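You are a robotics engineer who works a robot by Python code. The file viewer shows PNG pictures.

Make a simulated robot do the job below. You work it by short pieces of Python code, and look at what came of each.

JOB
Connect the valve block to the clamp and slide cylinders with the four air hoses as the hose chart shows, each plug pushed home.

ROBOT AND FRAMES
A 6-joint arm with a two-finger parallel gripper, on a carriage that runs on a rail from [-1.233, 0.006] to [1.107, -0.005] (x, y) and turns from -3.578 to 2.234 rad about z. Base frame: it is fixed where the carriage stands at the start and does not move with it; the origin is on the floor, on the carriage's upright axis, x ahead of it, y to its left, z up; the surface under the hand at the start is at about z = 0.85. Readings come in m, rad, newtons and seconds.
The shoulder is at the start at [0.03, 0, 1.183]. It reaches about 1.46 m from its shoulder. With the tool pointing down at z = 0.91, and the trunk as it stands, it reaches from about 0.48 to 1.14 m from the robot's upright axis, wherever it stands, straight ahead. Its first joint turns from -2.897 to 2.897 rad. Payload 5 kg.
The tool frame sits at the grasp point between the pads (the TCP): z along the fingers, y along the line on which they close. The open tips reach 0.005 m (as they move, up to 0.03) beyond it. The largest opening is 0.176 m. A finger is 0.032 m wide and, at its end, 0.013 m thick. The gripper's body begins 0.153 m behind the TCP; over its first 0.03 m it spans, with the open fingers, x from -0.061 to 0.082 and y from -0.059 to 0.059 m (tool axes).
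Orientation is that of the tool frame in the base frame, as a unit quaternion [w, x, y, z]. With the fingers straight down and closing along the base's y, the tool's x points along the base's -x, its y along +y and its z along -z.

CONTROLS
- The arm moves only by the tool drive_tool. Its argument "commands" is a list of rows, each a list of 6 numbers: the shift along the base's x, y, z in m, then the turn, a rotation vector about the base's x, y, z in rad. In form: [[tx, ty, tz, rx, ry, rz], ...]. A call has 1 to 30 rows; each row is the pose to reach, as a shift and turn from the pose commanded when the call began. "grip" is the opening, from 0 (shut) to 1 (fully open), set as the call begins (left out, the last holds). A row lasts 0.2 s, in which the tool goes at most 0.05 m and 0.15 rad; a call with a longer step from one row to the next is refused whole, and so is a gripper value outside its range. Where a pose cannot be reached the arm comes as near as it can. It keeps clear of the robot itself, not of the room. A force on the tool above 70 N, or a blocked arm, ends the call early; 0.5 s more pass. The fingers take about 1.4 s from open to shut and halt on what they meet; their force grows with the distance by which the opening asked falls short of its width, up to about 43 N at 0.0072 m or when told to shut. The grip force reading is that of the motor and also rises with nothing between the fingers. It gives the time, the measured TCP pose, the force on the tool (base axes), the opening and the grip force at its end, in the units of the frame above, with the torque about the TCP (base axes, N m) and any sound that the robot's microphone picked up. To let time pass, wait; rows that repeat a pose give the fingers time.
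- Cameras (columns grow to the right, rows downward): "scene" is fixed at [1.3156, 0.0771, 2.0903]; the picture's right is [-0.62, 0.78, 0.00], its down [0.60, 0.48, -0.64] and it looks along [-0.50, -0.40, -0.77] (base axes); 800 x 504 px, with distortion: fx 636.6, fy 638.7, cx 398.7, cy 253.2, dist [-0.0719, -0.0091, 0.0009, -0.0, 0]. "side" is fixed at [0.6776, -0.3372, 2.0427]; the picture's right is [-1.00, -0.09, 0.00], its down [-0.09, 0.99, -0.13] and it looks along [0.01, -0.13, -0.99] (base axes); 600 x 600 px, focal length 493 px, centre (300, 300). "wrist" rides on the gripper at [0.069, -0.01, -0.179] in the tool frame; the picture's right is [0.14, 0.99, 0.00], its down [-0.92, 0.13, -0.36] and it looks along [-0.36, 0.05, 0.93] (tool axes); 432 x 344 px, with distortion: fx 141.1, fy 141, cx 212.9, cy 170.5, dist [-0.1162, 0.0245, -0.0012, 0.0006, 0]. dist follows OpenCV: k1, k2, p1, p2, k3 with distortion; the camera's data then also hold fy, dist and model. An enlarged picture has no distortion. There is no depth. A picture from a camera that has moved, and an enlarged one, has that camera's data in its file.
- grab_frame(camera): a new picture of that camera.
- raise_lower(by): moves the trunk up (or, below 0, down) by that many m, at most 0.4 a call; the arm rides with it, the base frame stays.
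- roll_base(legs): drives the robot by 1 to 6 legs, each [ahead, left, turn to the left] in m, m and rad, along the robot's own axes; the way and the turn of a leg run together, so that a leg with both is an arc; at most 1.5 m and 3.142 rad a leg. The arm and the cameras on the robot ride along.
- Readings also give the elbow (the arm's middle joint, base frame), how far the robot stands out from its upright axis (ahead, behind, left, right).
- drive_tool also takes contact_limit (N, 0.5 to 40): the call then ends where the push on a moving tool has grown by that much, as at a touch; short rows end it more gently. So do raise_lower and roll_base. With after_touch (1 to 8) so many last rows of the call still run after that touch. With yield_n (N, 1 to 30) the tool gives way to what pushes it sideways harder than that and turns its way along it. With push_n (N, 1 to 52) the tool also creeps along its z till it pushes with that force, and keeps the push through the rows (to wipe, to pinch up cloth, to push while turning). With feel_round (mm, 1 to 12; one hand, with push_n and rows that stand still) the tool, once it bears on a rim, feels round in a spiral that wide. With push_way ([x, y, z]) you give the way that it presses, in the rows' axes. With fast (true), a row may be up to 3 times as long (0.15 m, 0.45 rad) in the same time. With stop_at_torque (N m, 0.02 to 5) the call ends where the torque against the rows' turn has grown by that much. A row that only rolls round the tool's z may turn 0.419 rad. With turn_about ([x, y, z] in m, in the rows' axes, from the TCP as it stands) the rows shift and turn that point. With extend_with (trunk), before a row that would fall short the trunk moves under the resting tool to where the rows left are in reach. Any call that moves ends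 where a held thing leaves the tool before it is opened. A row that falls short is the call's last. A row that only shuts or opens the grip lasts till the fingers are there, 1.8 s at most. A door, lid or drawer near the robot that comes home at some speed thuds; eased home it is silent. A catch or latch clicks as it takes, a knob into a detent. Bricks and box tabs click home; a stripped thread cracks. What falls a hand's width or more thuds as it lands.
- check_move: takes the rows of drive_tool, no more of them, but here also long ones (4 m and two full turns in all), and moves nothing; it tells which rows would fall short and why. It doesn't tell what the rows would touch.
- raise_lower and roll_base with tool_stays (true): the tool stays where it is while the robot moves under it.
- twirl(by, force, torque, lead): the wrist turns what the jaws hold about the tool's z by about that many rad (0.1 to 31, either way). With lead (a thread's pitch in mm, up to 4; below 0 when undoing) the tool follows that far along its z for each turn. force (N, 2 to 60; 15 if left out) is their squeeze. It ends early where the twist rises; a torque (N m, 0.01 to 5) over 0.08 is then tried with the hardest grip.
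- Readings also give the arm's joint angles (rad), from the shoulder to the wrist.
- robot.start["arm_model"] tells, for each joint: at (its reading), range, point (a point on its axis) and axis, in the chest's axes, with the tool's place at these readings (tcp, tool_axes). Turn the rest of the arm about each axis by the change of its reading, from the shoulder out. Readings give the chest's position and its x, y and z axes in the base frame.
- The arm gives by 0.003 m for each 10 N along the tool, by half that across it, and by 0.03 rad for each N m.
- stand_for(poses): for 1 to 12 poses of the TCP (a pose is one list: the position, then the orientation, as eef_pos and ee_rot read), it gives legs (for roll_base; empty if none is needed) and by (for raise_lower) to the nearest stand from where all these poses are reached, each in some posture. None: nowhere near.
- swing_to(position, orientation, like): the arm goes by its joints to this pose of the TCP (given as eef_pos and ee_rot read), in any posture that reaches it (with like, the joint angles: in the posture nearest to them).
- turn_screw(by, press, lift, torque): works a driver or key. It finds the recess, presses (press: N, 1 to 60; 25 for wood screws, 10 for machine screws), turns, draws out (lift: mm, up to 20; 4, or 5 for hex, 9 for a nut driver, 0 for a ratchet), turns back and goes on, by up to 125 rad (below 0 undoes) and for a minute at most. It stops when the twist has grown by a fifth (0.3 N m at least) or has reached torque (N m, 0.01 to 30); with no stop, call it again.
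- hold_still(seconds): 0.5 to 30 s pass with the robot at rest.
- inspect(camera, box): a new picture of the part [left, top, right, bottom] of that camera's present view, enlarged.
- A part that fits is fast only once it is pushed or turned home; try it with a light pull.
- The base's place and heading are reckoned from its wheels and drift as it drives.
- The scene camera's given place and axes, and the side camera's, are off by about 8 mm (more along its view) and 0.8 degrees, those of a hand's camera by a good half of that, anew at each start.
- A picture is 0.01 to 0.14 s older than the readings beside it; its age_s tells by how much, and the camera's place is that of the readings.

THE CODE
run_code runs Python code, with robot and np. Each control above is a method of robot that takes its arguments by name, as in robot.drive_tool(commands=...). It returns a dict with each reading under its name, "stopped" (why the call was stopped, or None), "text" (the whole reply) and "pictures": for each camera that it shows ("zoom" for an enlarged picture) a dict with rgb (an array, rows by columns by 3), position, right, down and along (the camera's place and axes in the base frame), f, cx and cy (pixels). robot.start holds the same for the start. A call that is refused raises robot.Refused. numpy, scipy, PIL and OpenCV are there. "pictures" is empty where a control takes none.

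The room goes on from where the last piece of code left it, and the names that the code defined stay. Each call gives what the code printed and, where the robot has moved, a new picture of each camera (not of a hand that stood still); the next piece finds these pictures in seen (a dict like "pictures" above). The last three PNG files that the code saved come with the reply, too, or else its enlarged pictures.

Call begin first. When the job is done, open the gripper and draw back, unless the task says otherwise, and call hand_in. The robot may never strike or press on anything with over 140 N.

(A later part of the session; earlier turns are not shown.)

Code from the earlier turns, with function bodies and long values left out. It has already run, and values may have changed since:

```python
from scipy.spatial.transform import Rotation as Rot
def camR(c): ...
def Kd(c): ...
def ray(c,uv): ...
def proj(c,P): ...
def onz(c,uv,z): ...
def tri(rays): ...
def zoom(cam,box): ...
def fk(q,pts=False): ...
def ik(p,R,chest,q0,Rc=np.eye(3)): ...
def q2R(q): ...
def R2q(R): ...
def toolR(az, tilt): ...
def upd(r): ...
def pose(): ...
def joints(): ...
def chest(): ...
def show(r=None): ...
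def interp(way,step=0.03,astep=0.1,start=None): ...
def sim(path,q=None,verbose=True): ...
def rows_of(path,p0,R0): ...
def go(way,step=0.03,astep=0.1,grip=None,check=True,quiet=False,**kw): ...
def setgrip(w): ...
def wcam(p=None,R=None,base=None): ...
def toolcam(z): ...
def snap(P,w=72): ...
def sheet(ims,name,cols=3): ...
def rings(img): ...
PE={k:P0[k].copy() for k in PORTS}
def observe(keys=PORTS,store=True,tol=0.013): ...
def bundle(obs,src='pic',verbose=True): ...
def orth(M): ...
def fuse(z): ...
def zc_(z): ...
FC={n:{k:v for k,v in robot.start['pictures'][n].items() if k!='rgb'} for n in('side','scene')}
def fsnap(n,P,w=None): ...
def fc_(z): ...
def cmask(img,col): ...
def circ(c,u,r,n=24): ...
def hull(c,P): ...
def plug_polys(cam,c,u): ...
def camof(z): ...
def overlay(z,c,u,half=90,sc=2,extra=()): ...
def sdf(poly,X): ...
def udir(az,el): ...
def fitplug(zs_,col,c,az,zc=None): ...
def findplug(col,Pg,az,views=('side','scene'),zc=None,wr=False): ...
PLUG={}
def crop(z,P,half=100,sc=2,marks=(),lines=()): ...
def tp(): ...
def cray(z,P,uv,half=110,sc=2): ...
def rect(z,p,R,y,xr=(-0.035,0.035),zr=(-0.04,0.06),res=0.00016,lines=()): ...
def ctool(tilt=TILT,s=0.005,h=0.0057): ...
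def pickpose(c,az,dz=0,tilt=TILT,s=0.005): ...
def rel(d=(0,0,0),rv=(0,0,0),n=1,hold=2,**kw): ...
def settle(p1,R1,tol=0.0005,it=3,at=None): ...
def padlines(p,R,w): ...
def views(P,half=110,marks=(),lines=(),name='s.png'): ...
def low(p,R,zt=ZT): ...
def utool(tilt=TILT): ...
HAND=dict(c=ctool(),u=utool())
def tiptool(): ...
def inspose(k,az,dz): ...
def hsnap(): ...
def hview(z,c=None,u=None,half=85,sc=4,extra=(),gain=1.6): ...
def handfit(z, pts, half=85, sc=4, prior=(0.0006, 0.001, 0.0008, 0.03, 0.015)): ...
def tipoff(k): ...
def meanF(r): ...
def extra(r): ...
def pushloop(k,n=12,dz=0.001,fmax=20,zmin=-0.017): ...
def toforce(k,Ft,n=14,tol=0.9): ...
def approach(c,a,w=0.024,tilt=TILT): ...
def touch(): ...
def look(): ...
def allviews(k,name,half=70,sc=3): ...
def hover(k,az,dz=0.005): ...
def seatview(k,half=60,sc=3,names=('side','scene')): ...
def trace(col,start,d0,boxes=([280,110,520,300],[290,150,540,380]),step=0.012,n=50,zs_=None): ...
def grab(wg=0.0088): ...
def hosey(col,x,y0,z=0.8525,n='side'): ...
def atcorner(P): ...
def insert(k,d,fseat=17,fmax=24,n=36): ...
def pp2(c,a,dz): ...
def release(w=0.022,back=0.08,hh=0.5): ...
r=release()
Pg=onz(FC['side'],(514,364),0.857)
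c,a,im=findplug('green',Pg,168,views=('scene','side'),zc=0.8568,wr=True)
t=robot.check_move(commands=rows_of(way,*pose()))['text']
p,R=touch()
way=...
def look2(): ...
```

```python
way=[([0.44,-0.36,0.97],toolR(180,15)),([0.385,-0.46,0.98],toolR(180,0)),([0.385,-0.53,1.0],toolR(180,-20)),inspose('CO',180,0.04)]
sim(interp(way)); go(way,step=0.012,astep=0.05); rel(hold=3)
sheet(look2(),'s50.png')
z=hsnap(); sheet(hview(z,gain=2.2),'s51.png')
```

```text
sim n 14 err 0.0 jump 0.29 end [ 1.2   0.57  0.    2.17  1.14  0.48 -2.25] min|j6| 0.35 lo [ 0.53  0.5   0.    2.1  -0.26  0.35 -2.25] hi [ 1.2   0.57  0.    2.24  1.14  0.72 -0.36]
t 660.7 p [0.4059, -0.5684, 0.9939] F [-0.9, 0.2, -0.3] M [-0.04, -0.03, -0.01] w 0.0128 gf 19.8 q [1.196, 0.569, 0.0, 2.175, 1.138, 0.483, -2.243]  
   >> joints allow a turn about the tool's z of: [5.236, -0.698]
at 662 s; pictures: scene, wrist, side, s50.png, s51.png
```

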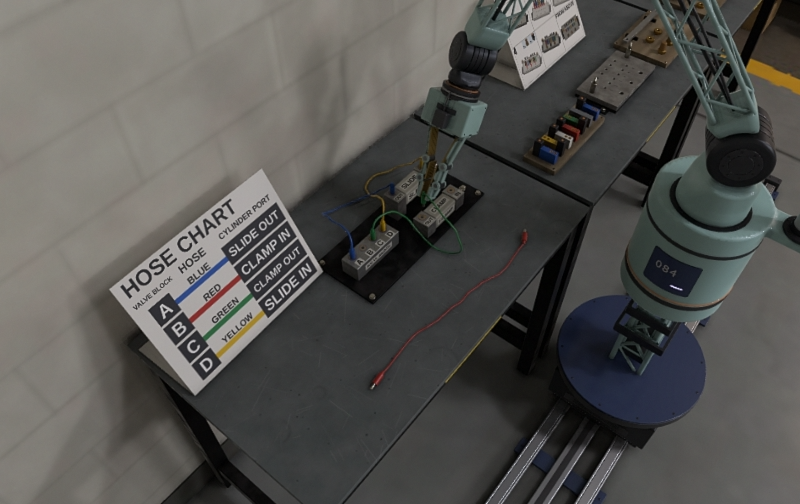

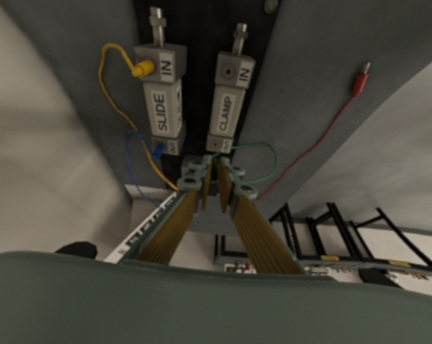

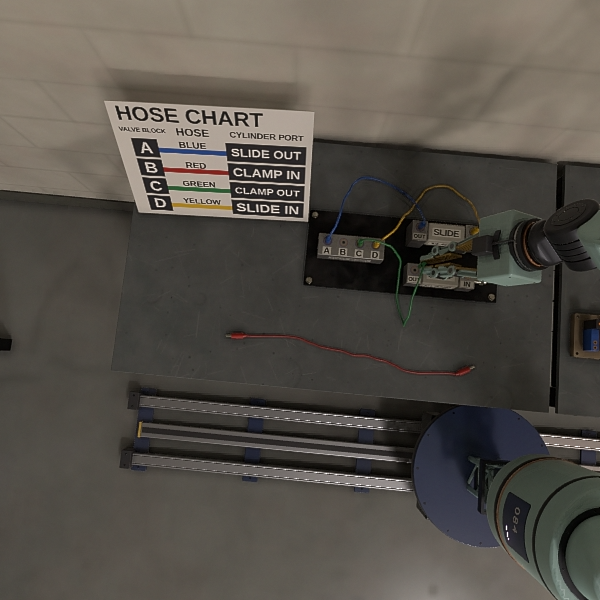

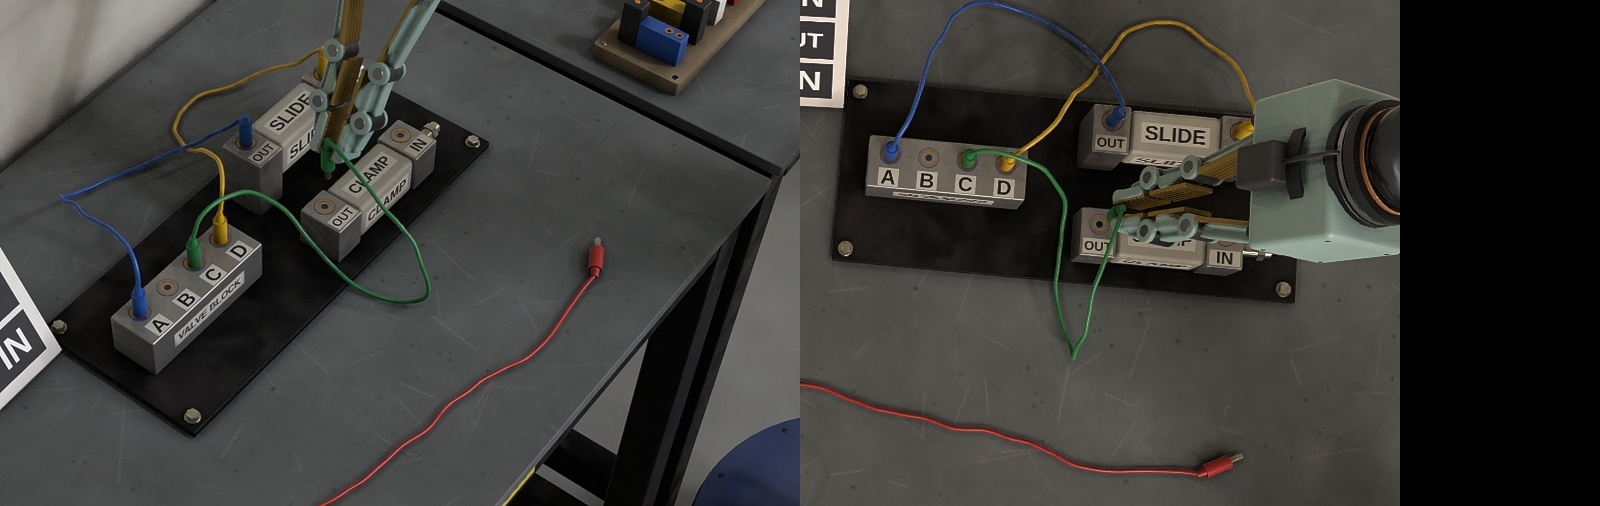

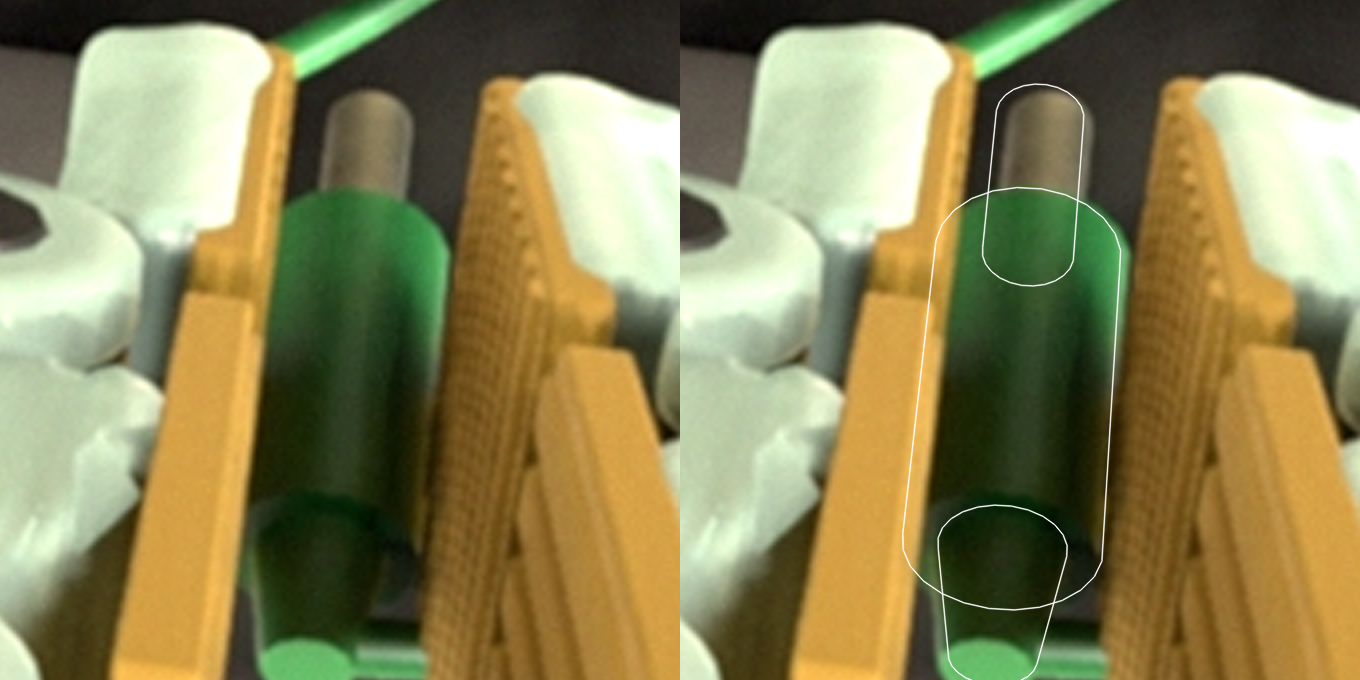

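```python
c_,u_=handfit(z,[(370,89),(None,188),(None,492),(305,639)],prior=(0.0006,0.0015,0.0008,0.02,0.03)); print(c_,u_)
HAND.update(c=c_,u=u_)
def inspose(k,az,dz):
    u=HAND['u']; R=toolR(az,np.degrees(np.arctan2(u[2],u[0]))-90)
    R=Rot.from_rotvec(np.cross(R@u,[0,0,-1.])).as_matrix()@R
    return PE[k]+[0,0,dz]-R@tiptool(),R
hover('CO',180); d=allviews('CO','s52.png')
```

```text
handfit [ 0.0001 -0.0006  0.0001  0.0166  0.0215] [-0.6 -0.2  1.4 -0.9  0.1  0.1  0.1 -0.4  0.1  0.8  0.7]
[-0.0081 -0.0001  0.0295] [0.4686 0.0215 0.8831]
settled 2 [ 1.4 -0.2 -0.5] [ 0.002  0.003 -0.001]
tip-port mm [-1.4  0.2  5.5] axis [ 0.003 -0.002 -1.   ]
at 666 s; pictures: scene, wrist, side, s52.png
```

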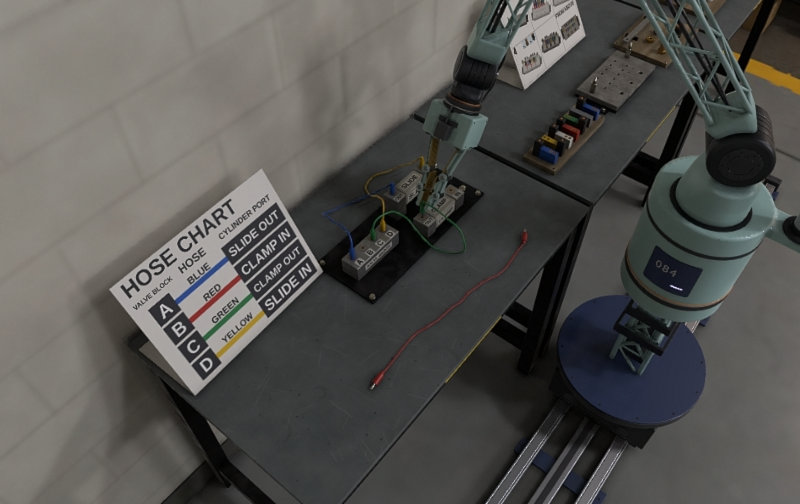

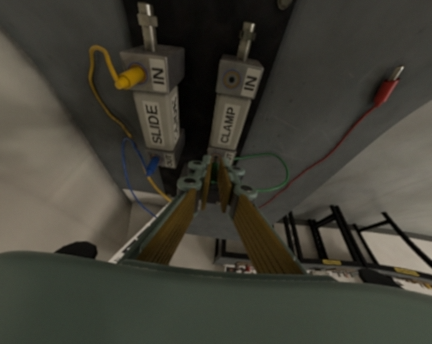

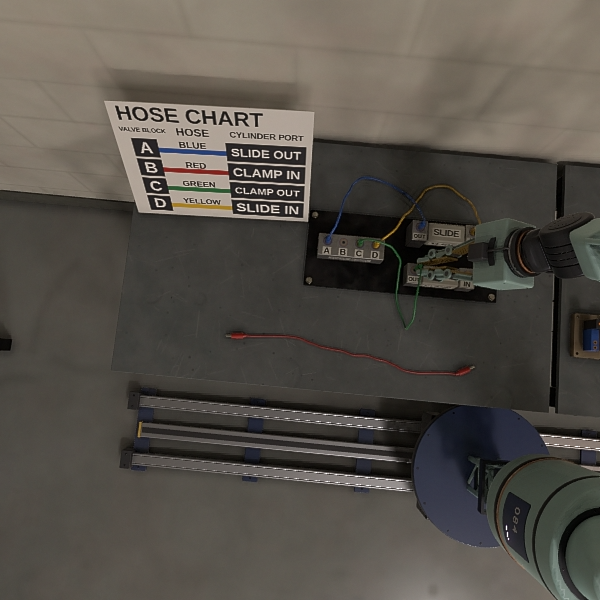

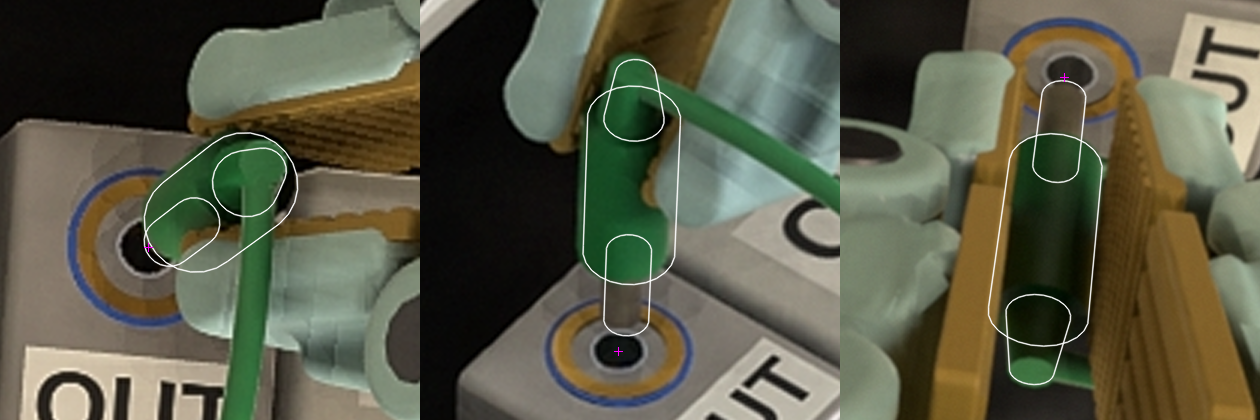

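```python
ok=insert('CO',np.array([-0.0009,-0.0002,0])); print(ok); allviews('CO','s53.png')
```

```text
first [ 0.1  0.9 -2.4] [-0.7  0.9  0.7]
0 [ 0.2 -0.8 -3.4] [-0.2  3.1  2. ] 0.0128 []
1 [ 0.7  0.3 -3.6] [-0.1  2.   3. ] 0.0128 []
2 [-0.3  1.1 -4.9] [0.5 0.6 4.5] 0.0128 []
3 [-0.5 -0.7 -7.3] [0.2 0.4 4.3] 0.0128 []
  squeeze 0.0128 42.6 []
4 [ 0.3  0.3 -6.7] [-1.5 -0.9  1.6] 0.0128 []
5 [-0.   0.8 -8.6] [-0.6 -0.4  4.2] 0.0128 []
6 [ 0.3  1.5 -9.1] [-1.1  1.5  6.5] 0.0128 []
7 [  0.5  -0.1 -10.3] [1.5 1.5 6.9] 0.0128 []
8 [ -0.6   0.2 -11. ] [ 0.7 -0.   9.2] 0.0128 []
9 [ -1.    0.5 -10.3] [-0.9  1.9 10.8] 0.0128 []
10 [  0.4   0.2 -12.5] [ 0.5  0.6 10.9] 0.0128 []
11 [ -1.7   0.1 -13.2] [-1.8 -1.   7.6] 0.0128 []
12 [  0.3   0.5 -14.1] [ 0.4 -0.3  8.6] 0.0128 ['heard: snap']
13 [ -0.1   0.2 -15.9] [-0.6 -0.1  9.6] 0.0128 []
14 [  0.2   0.1 -16.1] [ 1.  -0.2 12. ] 0.0128 []
15 [  0.1   0.2 -16.3] [ 1.6 -0.5 15.2] 0.0128 []
16 [  0.8   0.1 -15.9] [ 1.3  0.4 17.9] 0.0128 []
True
tip-port mm [  0.5   0.2 -16.3] axis [ 0.015 -0.004 -1.   ]
at 687 s; pictures: scene, wrist, side, s53.png
```

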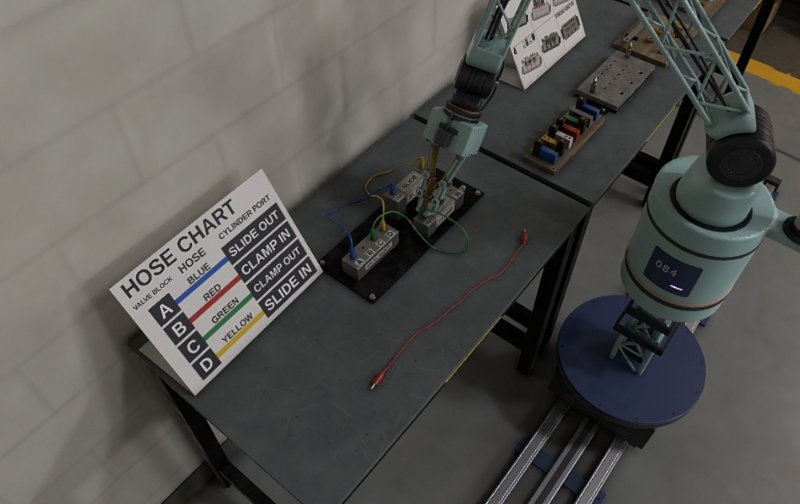

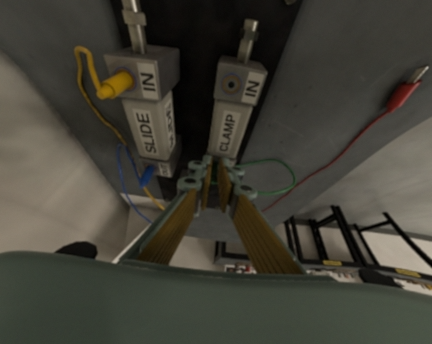

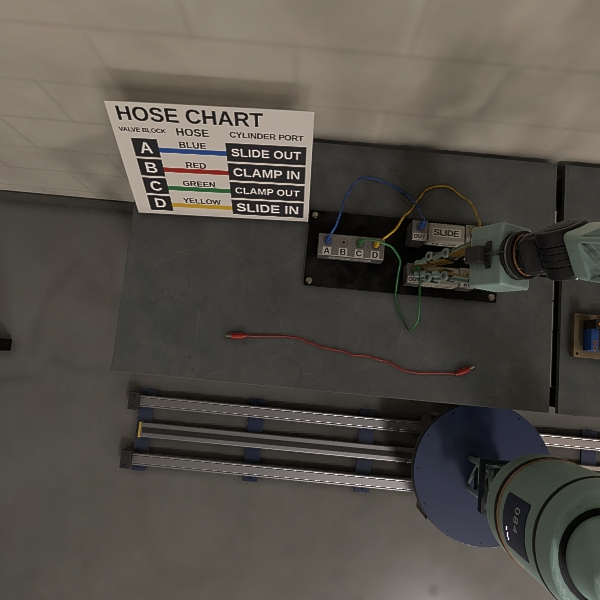

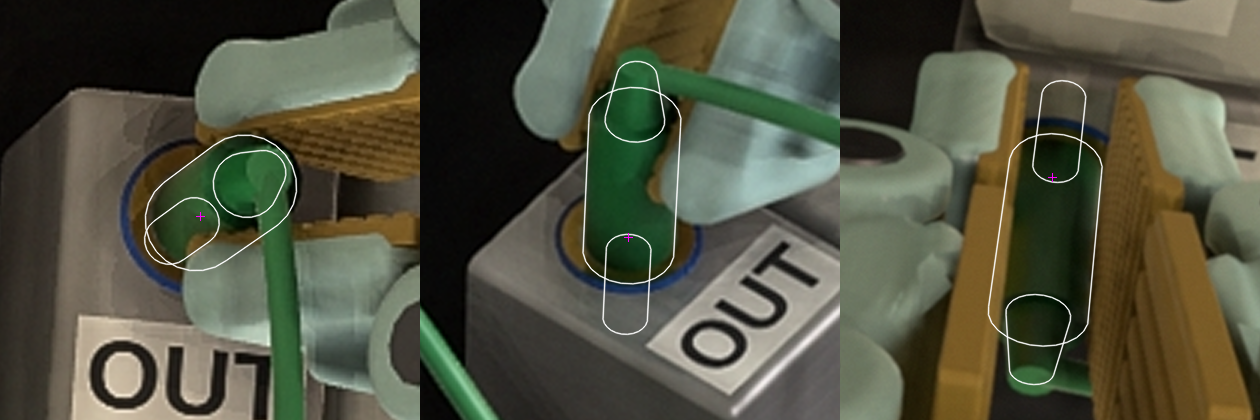

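```python
toforce('CO',-3.0); toforce('CO',1.5,tol=1.4)
r=release(hh=0.82,back=0.07); assert not r['stopped']
p,R=pose()
go([(p+[-0.01,0.0,0.10],R),([0.25,-0.50,1.12],toolR(180,0))]); rel(hold=2)
sheet(seatview('CO')+seatview('C'),'s54.png',cols=4)
cr,ar,im=findplug('red',np.array([0.83,-0.381,0.857]),5,zc=0.8568); PLUG['r1']=(cr,ar)
zF=[]
for nme,b in zip(('scene','side'),([330,160,520,310],[330,210,480,360])):
    z=zoom(nme,b); z['n']=nme; zF.append(z)
HG=trace('green',PE['CO']+[0,0.002,0.035],[0,1.,0],zs_=zF,n=42); print(HG[::2])
sheet([crop(z,np.array([0.47,-0.52,0.90]),220,1.2,lines=[HG]) for z in zF]+im,'s55.png',cols=4)
p,R=pickpose(cr,ar,0)
print('body corners',[(p+R@np.array([-0.061,s*0.059,z])).round(3) for s in(-1,1) for z in(-0.153,-0.25,-0.333)])
```

```text
0 [  0.7   0.2 -15.9] [-0.5 -1.7 12.3] []
  1 [  0.7   0.  -15.8] [-1.3 -2.3  4. ] []
  2 [  0.7   0.2 -15.8] [-0.3 -1.1  3.2] []
  3 [  0.6   0.1 -15.9] [ 0.6 -0.5  0.2] []
  4 [  0.8  -0.  -15.7] [-0.1  0.2 -3.4] []
  0 [ -0.2   0.4 -16.3] [-0.1  0.6  0.1] []
  1 [  0.6  -1.1 -14.9] [-0.8  2.1 -0.6] []
  2 [  0.2   0.5 -15.4] [-0.3  1.1  0.7] []
open 0.0216 [-0.16  0.51 -0.04] []
t 699.5 p [0.3485, -0.5714, 0.9753] F [0.2, -0.3, 0.8] M [0.01, 0.04, -0.01] w 0.0216 gf 0.0 q [1.292, 0.583, 0.0, 2.239, 1.279, 0.485, -2.505]  
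   >> joints allow a turn about the tool's z of: [5.411, -0.524]
t 701.9 p [0.2518, -0.4987, 1.1176] F [0.5, -0.2, -0.6] M [-0.07, 0.06, 0.04] w 0.0216 gf 0.1 q [1.155, 0.276, 0.0, 2.204, 0.003, 0.66, -1.157]  
   >> joints allow a turn about the tool's z of: [4.189, -1.745]
red [ 0.8303 -0.3815  0.8568] [ 0.9958  0.0917 -0.0068] az 5.3
[[ 0.4259 -0.5683  0.938 ]
 [ 0.4374 -0.5597  0.9542]
 [ 0.438  -0.5593  0.9768]
 [ 0.443  -0.5551  0.9999]
 [ 0.4485 -0.5496  1.0225]
 [ 0.453  -0.5454  1.0457]
 [ 0.4583 -0.5407  1.0686]
 [ 0.4638 -0.5355  1.0914]
 [ 0.468  -0.5313  1.1146]
 [ 0.4735 -0.5261  1.1374]
 [ 0.4788 -0.5214  1.1603]
 [ 0.4843 -0.5163  1.1831]
 [ 0.4896 -0.5116  1.206 ]
 [ 0.494  -0.5065  1.229 ]
 [ 0.4994 -0.5021  1.252 ]
 [ 0.5049 -0.4969  1.2747]
 [ 0.5102 -0.4923  1.2977]
 [ 0.5157 -0.4867  1.3204]
 [ 0.5199 -0.4828  1.3436]
 [ 0.5255 -0.4776  1.3664]
 [ 0.5307 -0.4729  1.3893]
 [ 0.5363 -0.4678  1.4121]]
body corners [array([ 0.639, -0.34 ,  0.893]), array([ 0.553, -0.348,  0.937]), array([ 0.48 , -0.355,  0.975]), array([ 0.65 , -0.457,  0.893]), array([ 0.564, -0.465,  0.937]), array([ 0.49 , -0.472,  0.975])]
at 703 s; pictures: scene, wrist, side, s54.png
```

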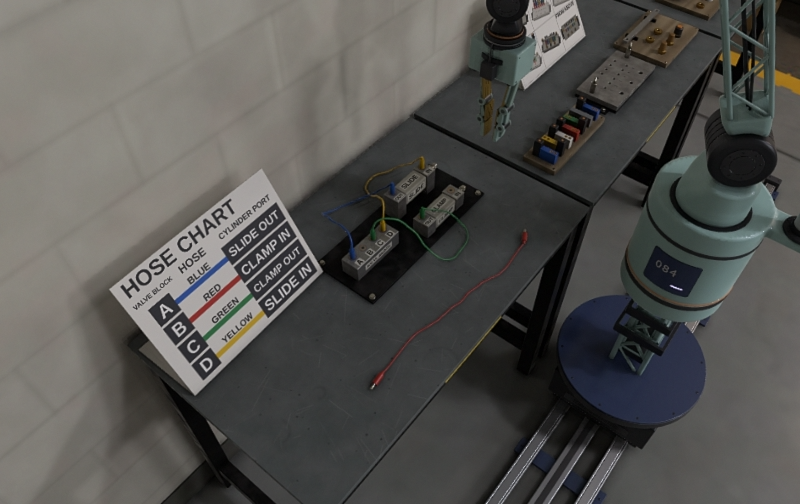

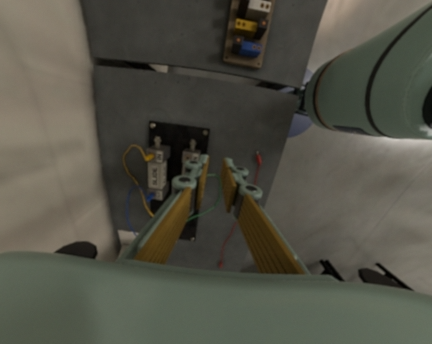

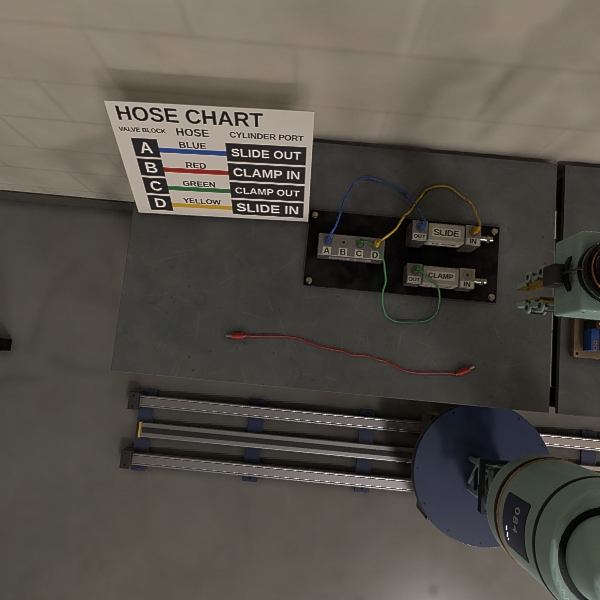

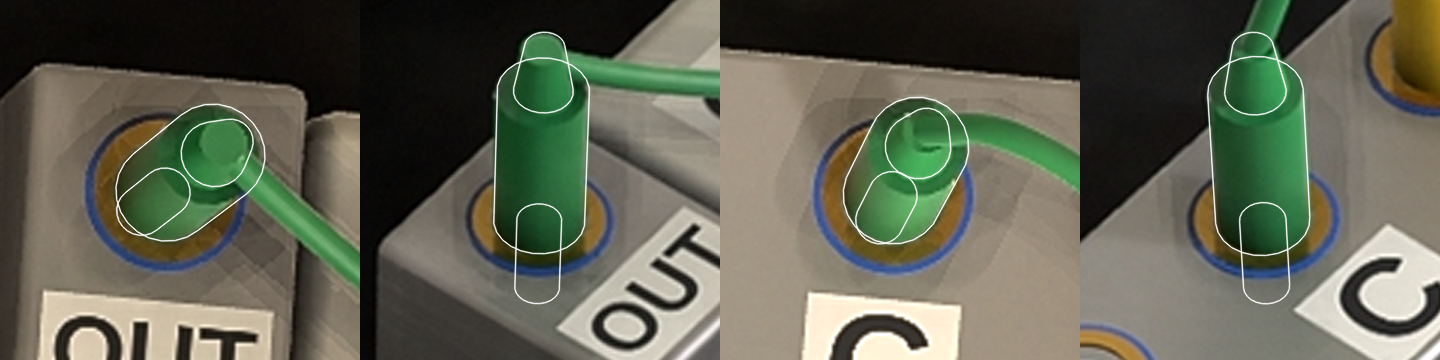

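```python
Pg=np.array([0.284,-0.347,0.857])
c,a,im=findplug('red',Pg,205,views=('side','scene'),zc=0.8568,wr=True); sheet(im,'s56.png')
assert np.linalg.norm(c-Pg)<0.01
way=[pickpose(c,a,0.16,tilt=45),pickpose(c,a,0.08),pickpose(c,a,0.0)]
sim(interp(way)); t=robot.check_move(commands=rows_of(way,*pose()))['text']; print(t); assert 'every row' in t
go(way[:2],grip=0.024/0.176)
approach(c,a); p,R=touch(); print('plug in tool',R.T@(c-p),ctool())
views(c,marks=[c],name='s57.png');
```

```text
red [ 0.2844 -0.347   0.8569] [-0.9016 -0.4325 -0.0019] az 205.6
sim n 16 err 0.0 jump 0.14 end [ 0.37  0.99  0.    2.22 -0.84  1.05  0.06] min|j6| 0.66 lo [ 0.37  0.28  0.    2.22 -0.84  0.66 -1.01] hi [ 1.08  0.99  0.    2.34 -0.14  1.13  0.06]
every row is in reach
t 705.6 p [0.2998, -0.3394, 0.9613] F [-0.4, 0.7, -0.4] M [-0.01, -0.02, 0.07] w 0.0237 gf 0.0 q [0.375, 0.85, 0.0, 2.257, -0.803, 1.131, -0.028]  
   >> joints allow a turn about the tool's z of: [2.967, -2.967]
settled 0 [ 0.1 -0.4 -0.3] [-0.004  0.006 -0.004]
stopped in row 13: the force on the tool changed by as much as was asked; the commanded pose now lies on the row's line, as far along as the tool got
corner z 0.8499 [0.   0.19 0.34]
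plug in tool [-0.0074 -0.0008  0.0297] [-0.0087  0.      0.0294]
at 714 s; pictures: scene, wrist, side, s56.png, s57.png
```

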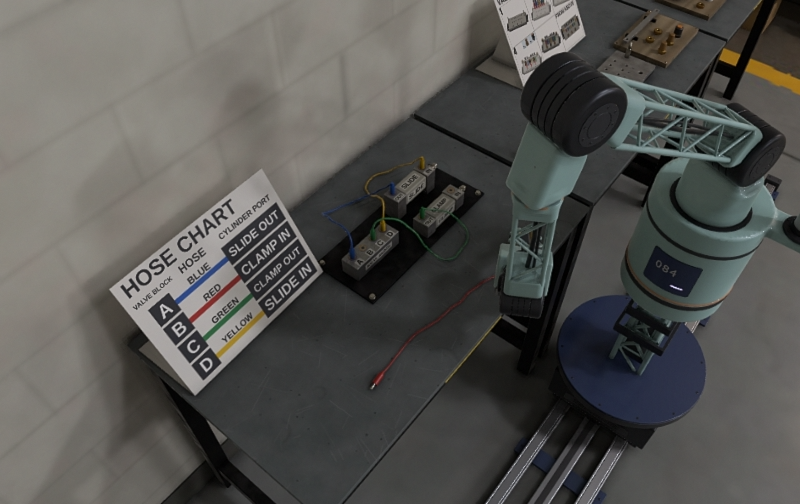

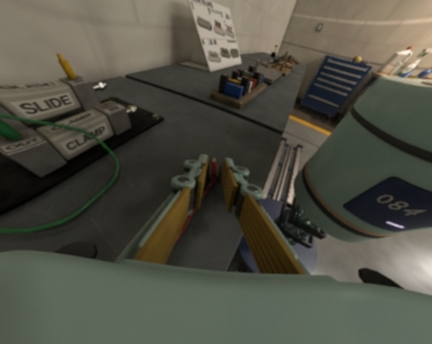

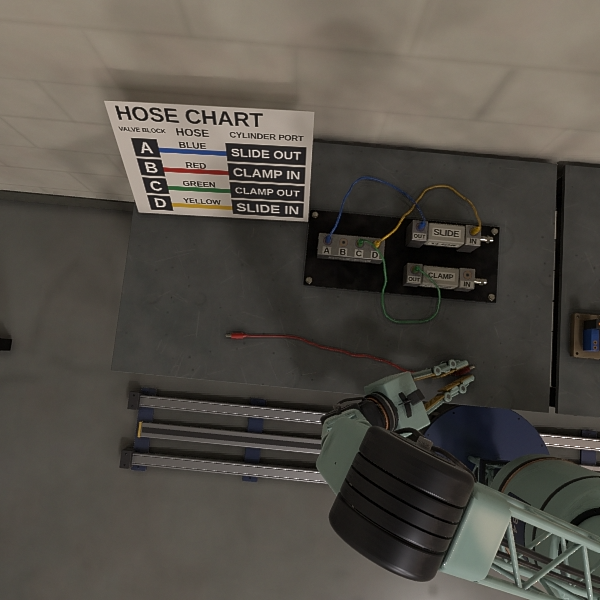

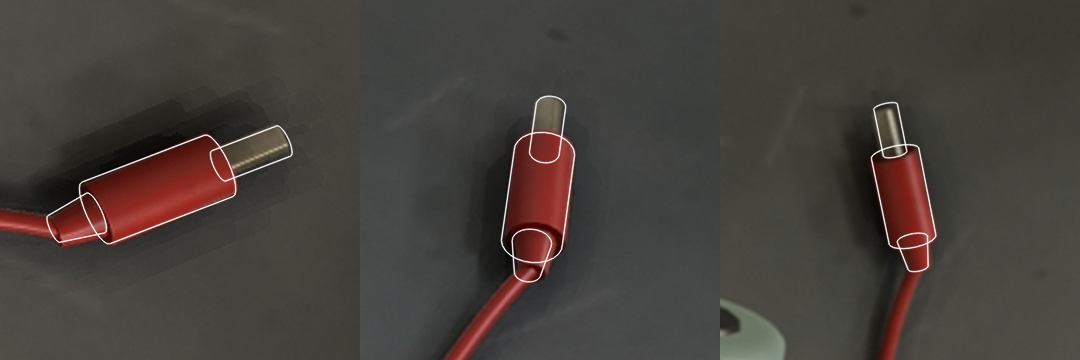

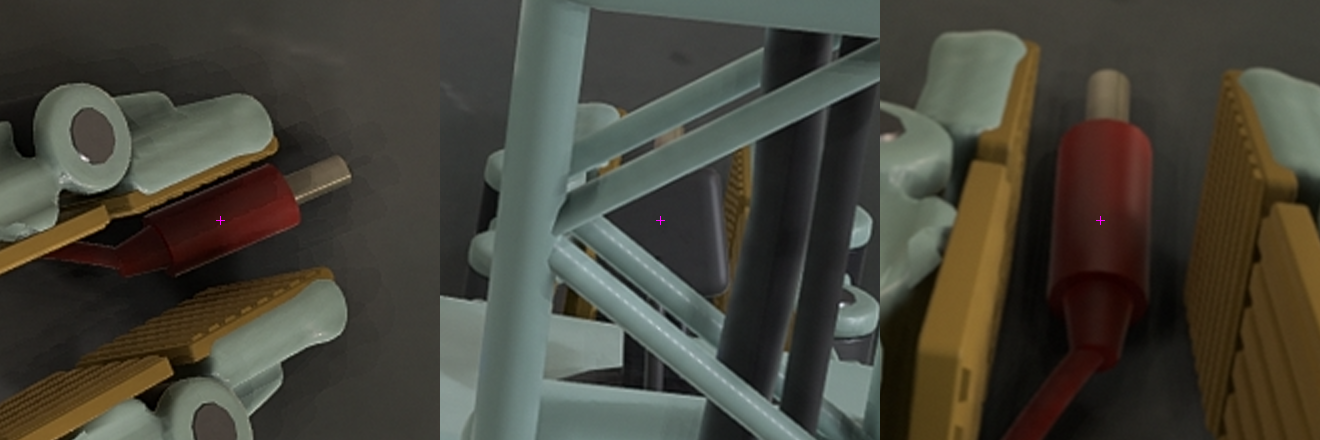

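```python
assert grab()
way=[([0.33,-0.37,1.0],toolR(198,50)),([0.33,-0.49,1.06],toolR(185,12)),([0.30,-0.56,1.04],toolR(180,-15)),inspose('CI',180,0.04)]
sim(interp(way)); go(way,step=0.012,astep=0.05); rel(hold=3)
sheet([zoom('scene',[320,160,580,400])['rgb'],zoom('side',[220,190,520,400])['rgb'][40:546]],'s58.png')
z=hsnap(); sheet(hview(z,gain=2.0),'s59.png')
```

```text
grab 0.0129 20.4 [0.09 0.26 0.07] []
lift 0.0129 18.9 [ 0.21 -0.36 -0.28] []
lift 0.0129 19.7 [-0.09  0.1   0.21] []
sim n 19 err 0.0 jump 0.24 end [ 1.4   0.54  0.    2.25  1.09  0.53 -2.4 ] min|j6| 0.48 lo [ 0.4   0.42  0.    2.13 -0.8   0.48 -2.4 ] hi [ 1.4   0.88  0.    2.25  1.09  1.07 -0.02]
t 728.4 p [0.2841, -0.5695, 0.9925] F [0.1, 0.3, -0.7] M [-0.06, -0.01, -0.03] w 0.0129 gf 19.1 q [1.393, 0.546, 0.0, 2.244, 1.089, 0.529, -2.403]  
   >> joints allow a turn about the tool's z of: [5.411, -0.524]
at 729 s; pictures: scene, wrist, side, s58.png, s59.png
```

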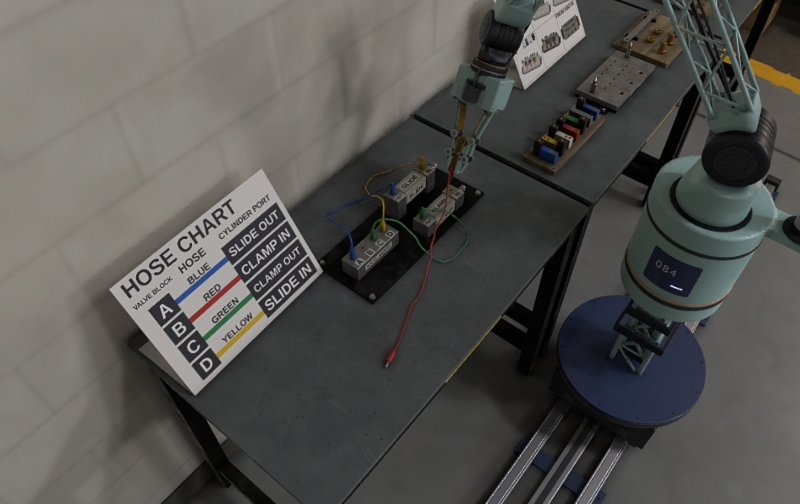

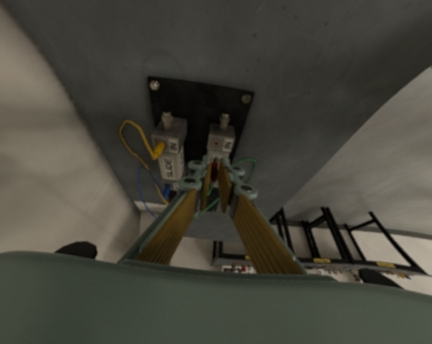

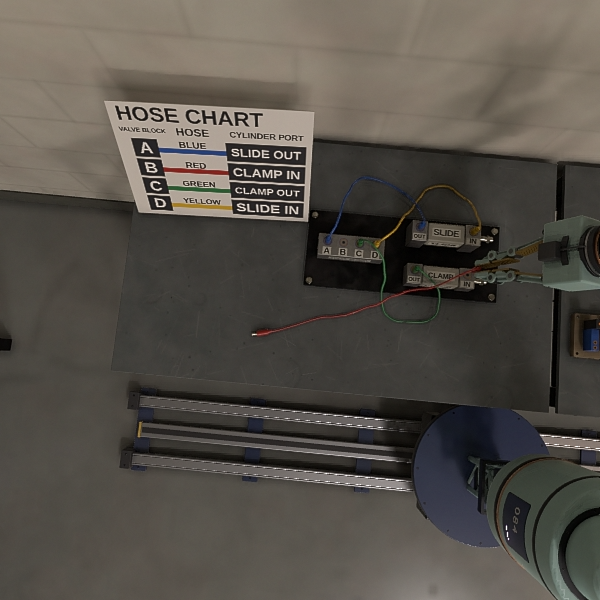

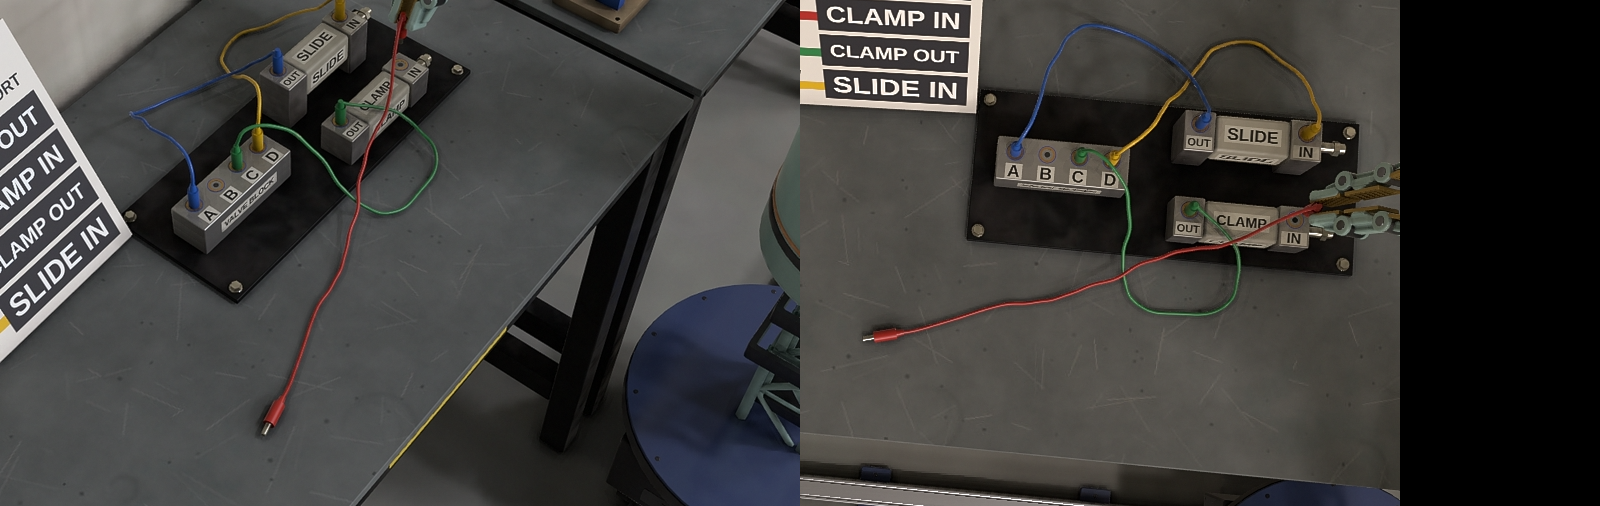

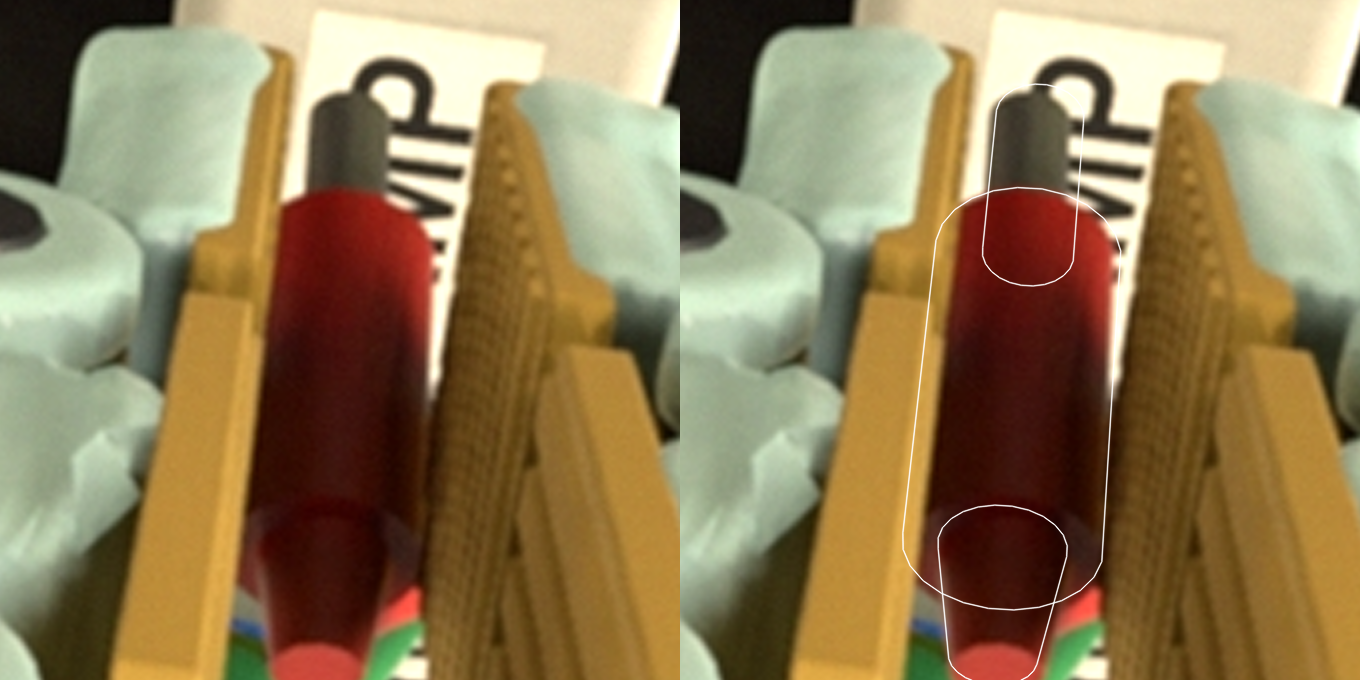

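```python
c_,u_=handfit(z,[(350,90),(None,188),(None,497),(317,644)],prior=(0.0006,0.0015,0.0008,0.02,0.025)); print(c_,u_)
HAND.update(c=c_,u=u_)
hover('CI',180); d=allviews('CI','s60.png')
```

```text
handfit [ 0.0001 -0.0008 -0.0001  0.0159 -0.0214] [-1.   0.1  2.  -1.1  0.1 -0.1  0.1 -0.5 -0.1  0.8 -0.9]
[-0.0082 -0.0003  0.0293] [ 0.4679 -0.0214  0.8835]
settled 2 [-0.1  0.4 -0.3] [-0.006 -0.004  0.001]
tip-port mm [ 0.1 -0.4  5.3] axis [-0.004  0.006 -1.   ]
at 735 s; pictures: scene, wrist, side, s60.png
```

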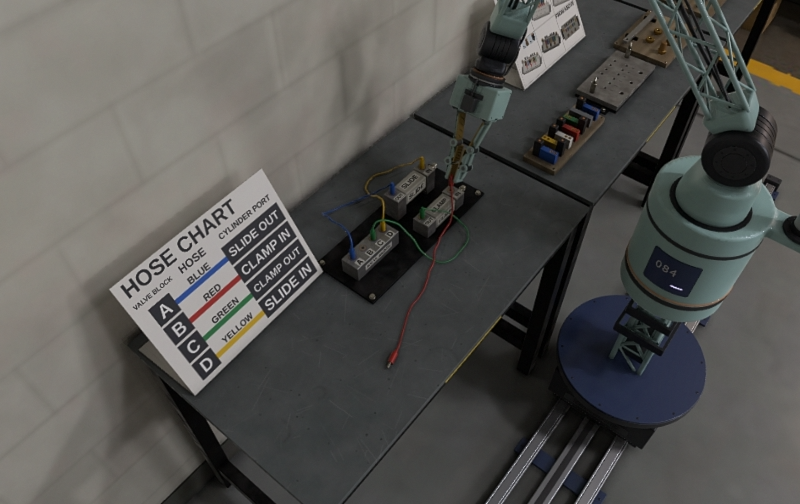

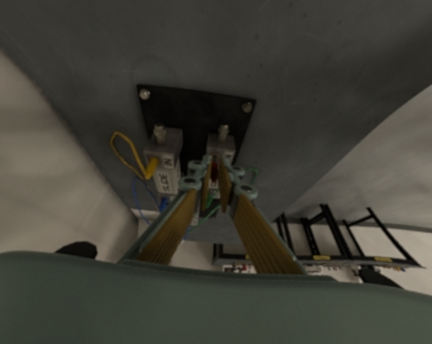

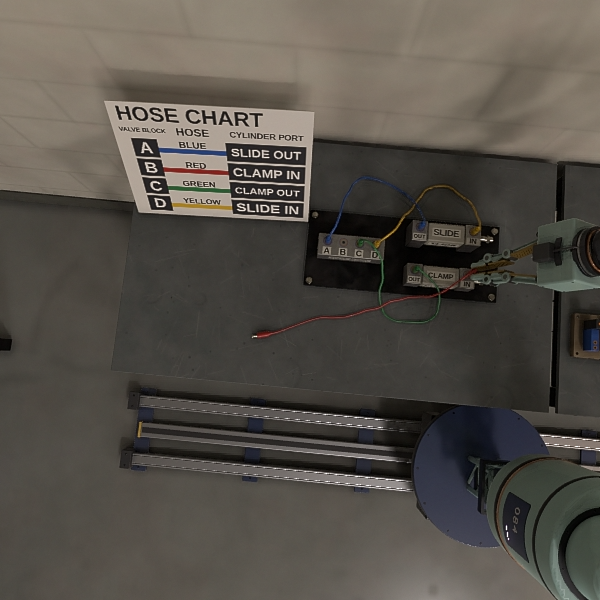

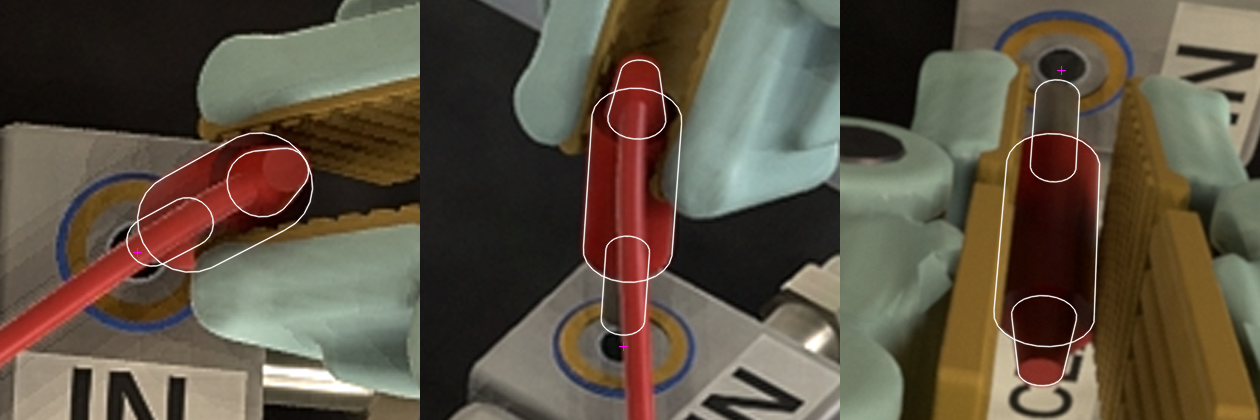

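```python
ok=insert('CI',np.array([0.0002,-0.0004,0])); print(ok); allviews('CI','s61.png')
```

```text
first [ 0.2 -0.7 -0.9] [0.1 0.  0.2]
0 [ 0.1 -0.3 -1.4] [0.3 0.9 2.3] 0.0129 []
1 [-0.1 -0.1 -3.1] [0.5 0.8 1.4] 0.0129 []
2 [-0.1  0.  -3. ] [0.6 0.2 1.3] 0.0129 []
3 [ 0.4  0.6 -4.7] [-0.6  1.5  3.6] 0.0129 []
4 [-0.4 -0.2 -4.6] [0.6 0.6 4.4] 0.0129 []
5 [ 0.   0.4 -6.6] [0.6 0.4 2.8] 0.0129 []
  squeeze 0.0129 42.9 []
6 [ 0.1  0.8 -5.8] [-1.2 -1.5  2.7] 0.0129 []
7 [ 0.4 -1.2 -7.5] [-0.2 -1.   3.9] 0.0129 []
8 [-0.1  1.2 -9.4] [-1.2  1.2  6.8] 0.0129 []
9 [ 0.   1.  -9.9] [-0.8  1.7  8. ] 0.0129 []
10 [  0.3  -0.8 -10.1] [0.2 1.7 7.3] 0.0129 []
11 [  0.   -0.5 -10.5] [ 0.1 -0.1  8.3] 0.0129 []
12 [ -0.3   0.8 -10.8] [-0.9 -0.7 11.1] 0.0129 []
13 [ -0.4   0.8 -11.1] [ 1.3 -0.1 10.2] 0.0129 []
14 [ -0.4  -0.2 -12.8] [-0.1 -0.6  9.2] 0.0129 []
15 [ -0.9  -0.4 -13.2] [-0.7 -1.2  9.2] 0.0129 ['heard: snap']
16 [ -0.1  -0.6 -14.5] [ 0.7 -0.4  8.8] 0.0129 []
17 [ -0.2   0.4 -14.2] [0.2 0.4 9.7] 0.0129 []
18 [ -0.2   0.4 -14.2] [ 1.4  0.3 14.1] 0.0129 []
19 [ -0.1   0.4 -14.3] [-1.1  1.4 20. ] 0.0129 []
True
tip-port mm [ -0.1  -0.1 -14.4] axis [ 0.013  0.002 -1.   ]
at 758 s; pictures: scene, wrist, side, s61.png
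```

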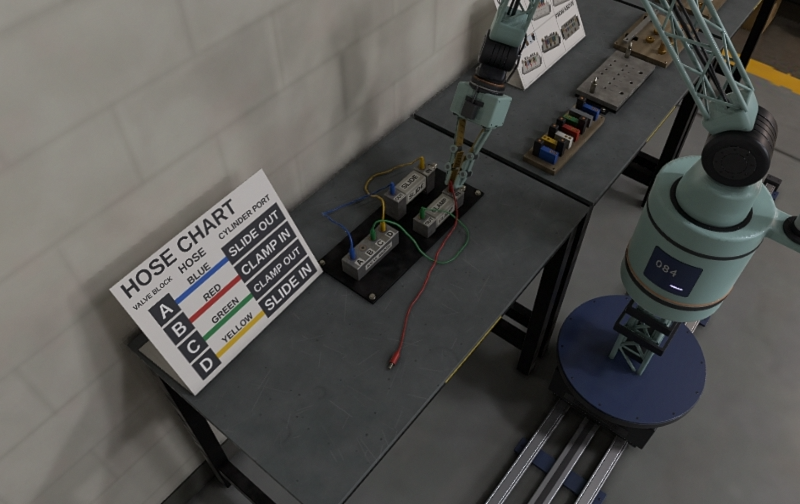

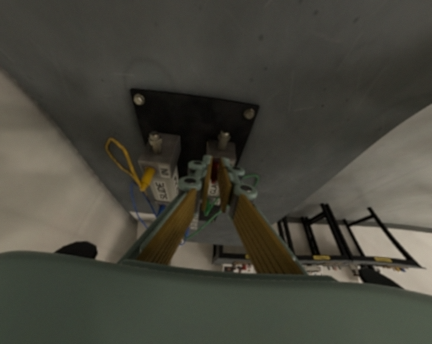

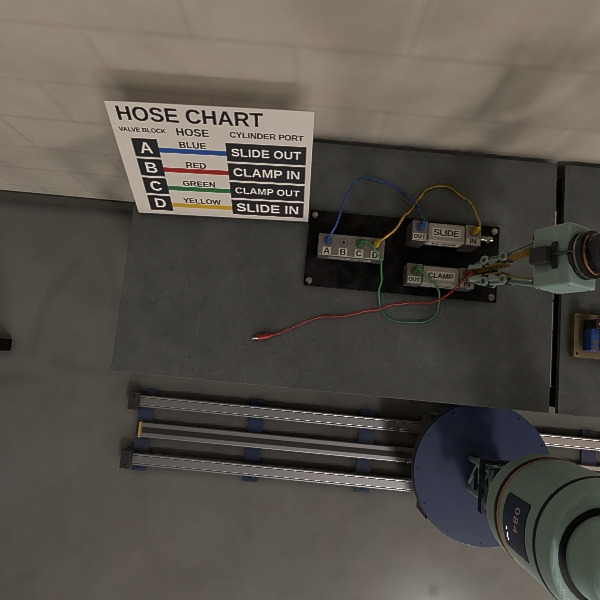

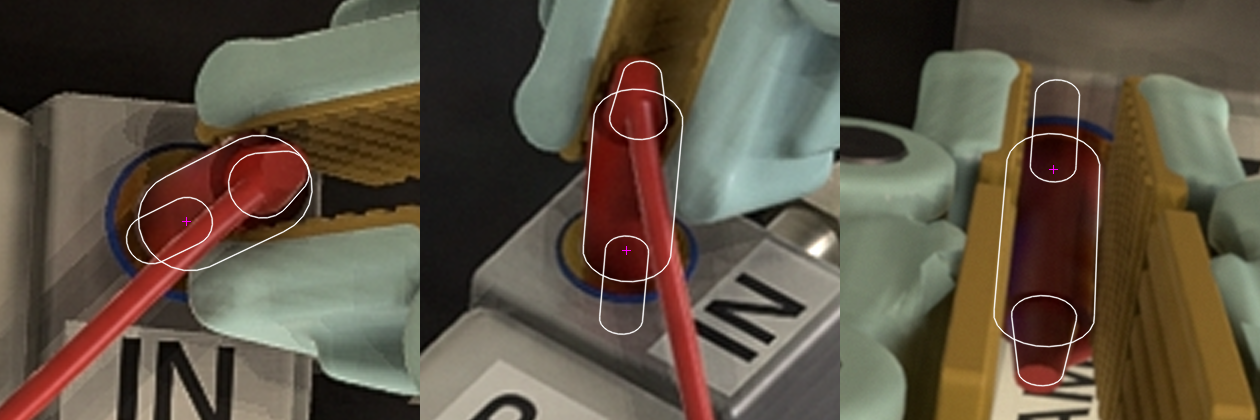

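```python
toforce('CI',-3.0); toforce('CI',1.5,tol=1.4)
r=release(hh=0.7,back=0.06); assert not r['stopped']
p,R=pose()
go([(p+[0.0,0.0,0.10],R),([0.22,-0.50,1.12],toolR(180,0))]); rel(hold=2)
sheet(seatview('CI')+seatview('CO'),'s62.png',cols=4)
Pg=onz(FC['side'],(262,337),0.857); print(Pg)
c,a,im=findplug('red',Pg,18,zc=0.8568); PLUG['r1']=(c,a)
sheet(im+[zoom('scene',[330,170,500,300])['rgb'][:360]],'s63.png')
p,R=pickpose(c,a,0)
print('body corners',[(p+R@np.array([-0.061,s*0.059,z])).round(3) for s in(-1,1) for z in(-0.153,-0.25,-0.333)])
```

```text
0 [ -0.2   0.6 -14.3] [-0.3 -0.8 13.4] []
  1 [ -0.3   0.5 -14.3] [-1.  -2.   7.4] []
  2 [ -0.2   0.5 -14.2] [-2.2 -2.1  1.6] []
  3 [ -0.1   0.5 -14.2] [-0.6 -0.5 -0.9] []
  4 [  1.   -2.  -15.4] [-0.5  0.6 -0.3] []
  5 [  0.8  -1.9 -15.3] [ 1.  -0.6 -4.3] []
  6 [  0.8   0.2 -15.4] [0.5 0.2 0.4] []
  7 [  0.5  -0.1 -15.2] [ 1.1  2.2 -2.2] []
  0 [ -0.1  -0.5 -14.6] [-0.4  1.6 -0.3] []
  1 [ -0.3   0.4 -14.6] [0.2 0.6 2.8] []
open 0.0216 [0.04 0.32 0.15] []
t 771.3 p [0.2388, -0.5703, 0.9808] F [0.0, -0.2, 0.2] M [-0.03, 0.03, 0.03] w 0.0216 gf 0.1 q [1.48, 0.569, 0.0, 2.248, 1.054, 0.572, -2.442]  
   >> joints allow a turn about the tool's z of: [5.411, -0.524]
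t 773.6 p [0.22, -0.499, 1.1194] F [0.4, 0.6, 0.2] M [0.01, -0.03, -0.01] w 0.0216 gf 0.0 q [1.204, 0.258, 0.0, 2.232, -0.009, 0.639, -1.199]  
   >> joints allow a turn about the tool's z of: [4.189, -1.745]
[ 0.7712 -0.3838  0.857 ]
red [ 0.768  -0.384   0.8568] [ 0.9688  0.2462 -0.0304] az 14.3
body corners [array([ 0.573, -0.373,  0.893]), array([ 0.489, -0.394,  0.937]), array([ 0.417, -0.412,  0.975]), array([ 0.602, -0.487,  0.893]), array([ 0.518, -0.508,  0.937]), array([ 0.447, -0.527,  0.975])]
at 774 s; pictures: scene, wrist, side, s62.png
```

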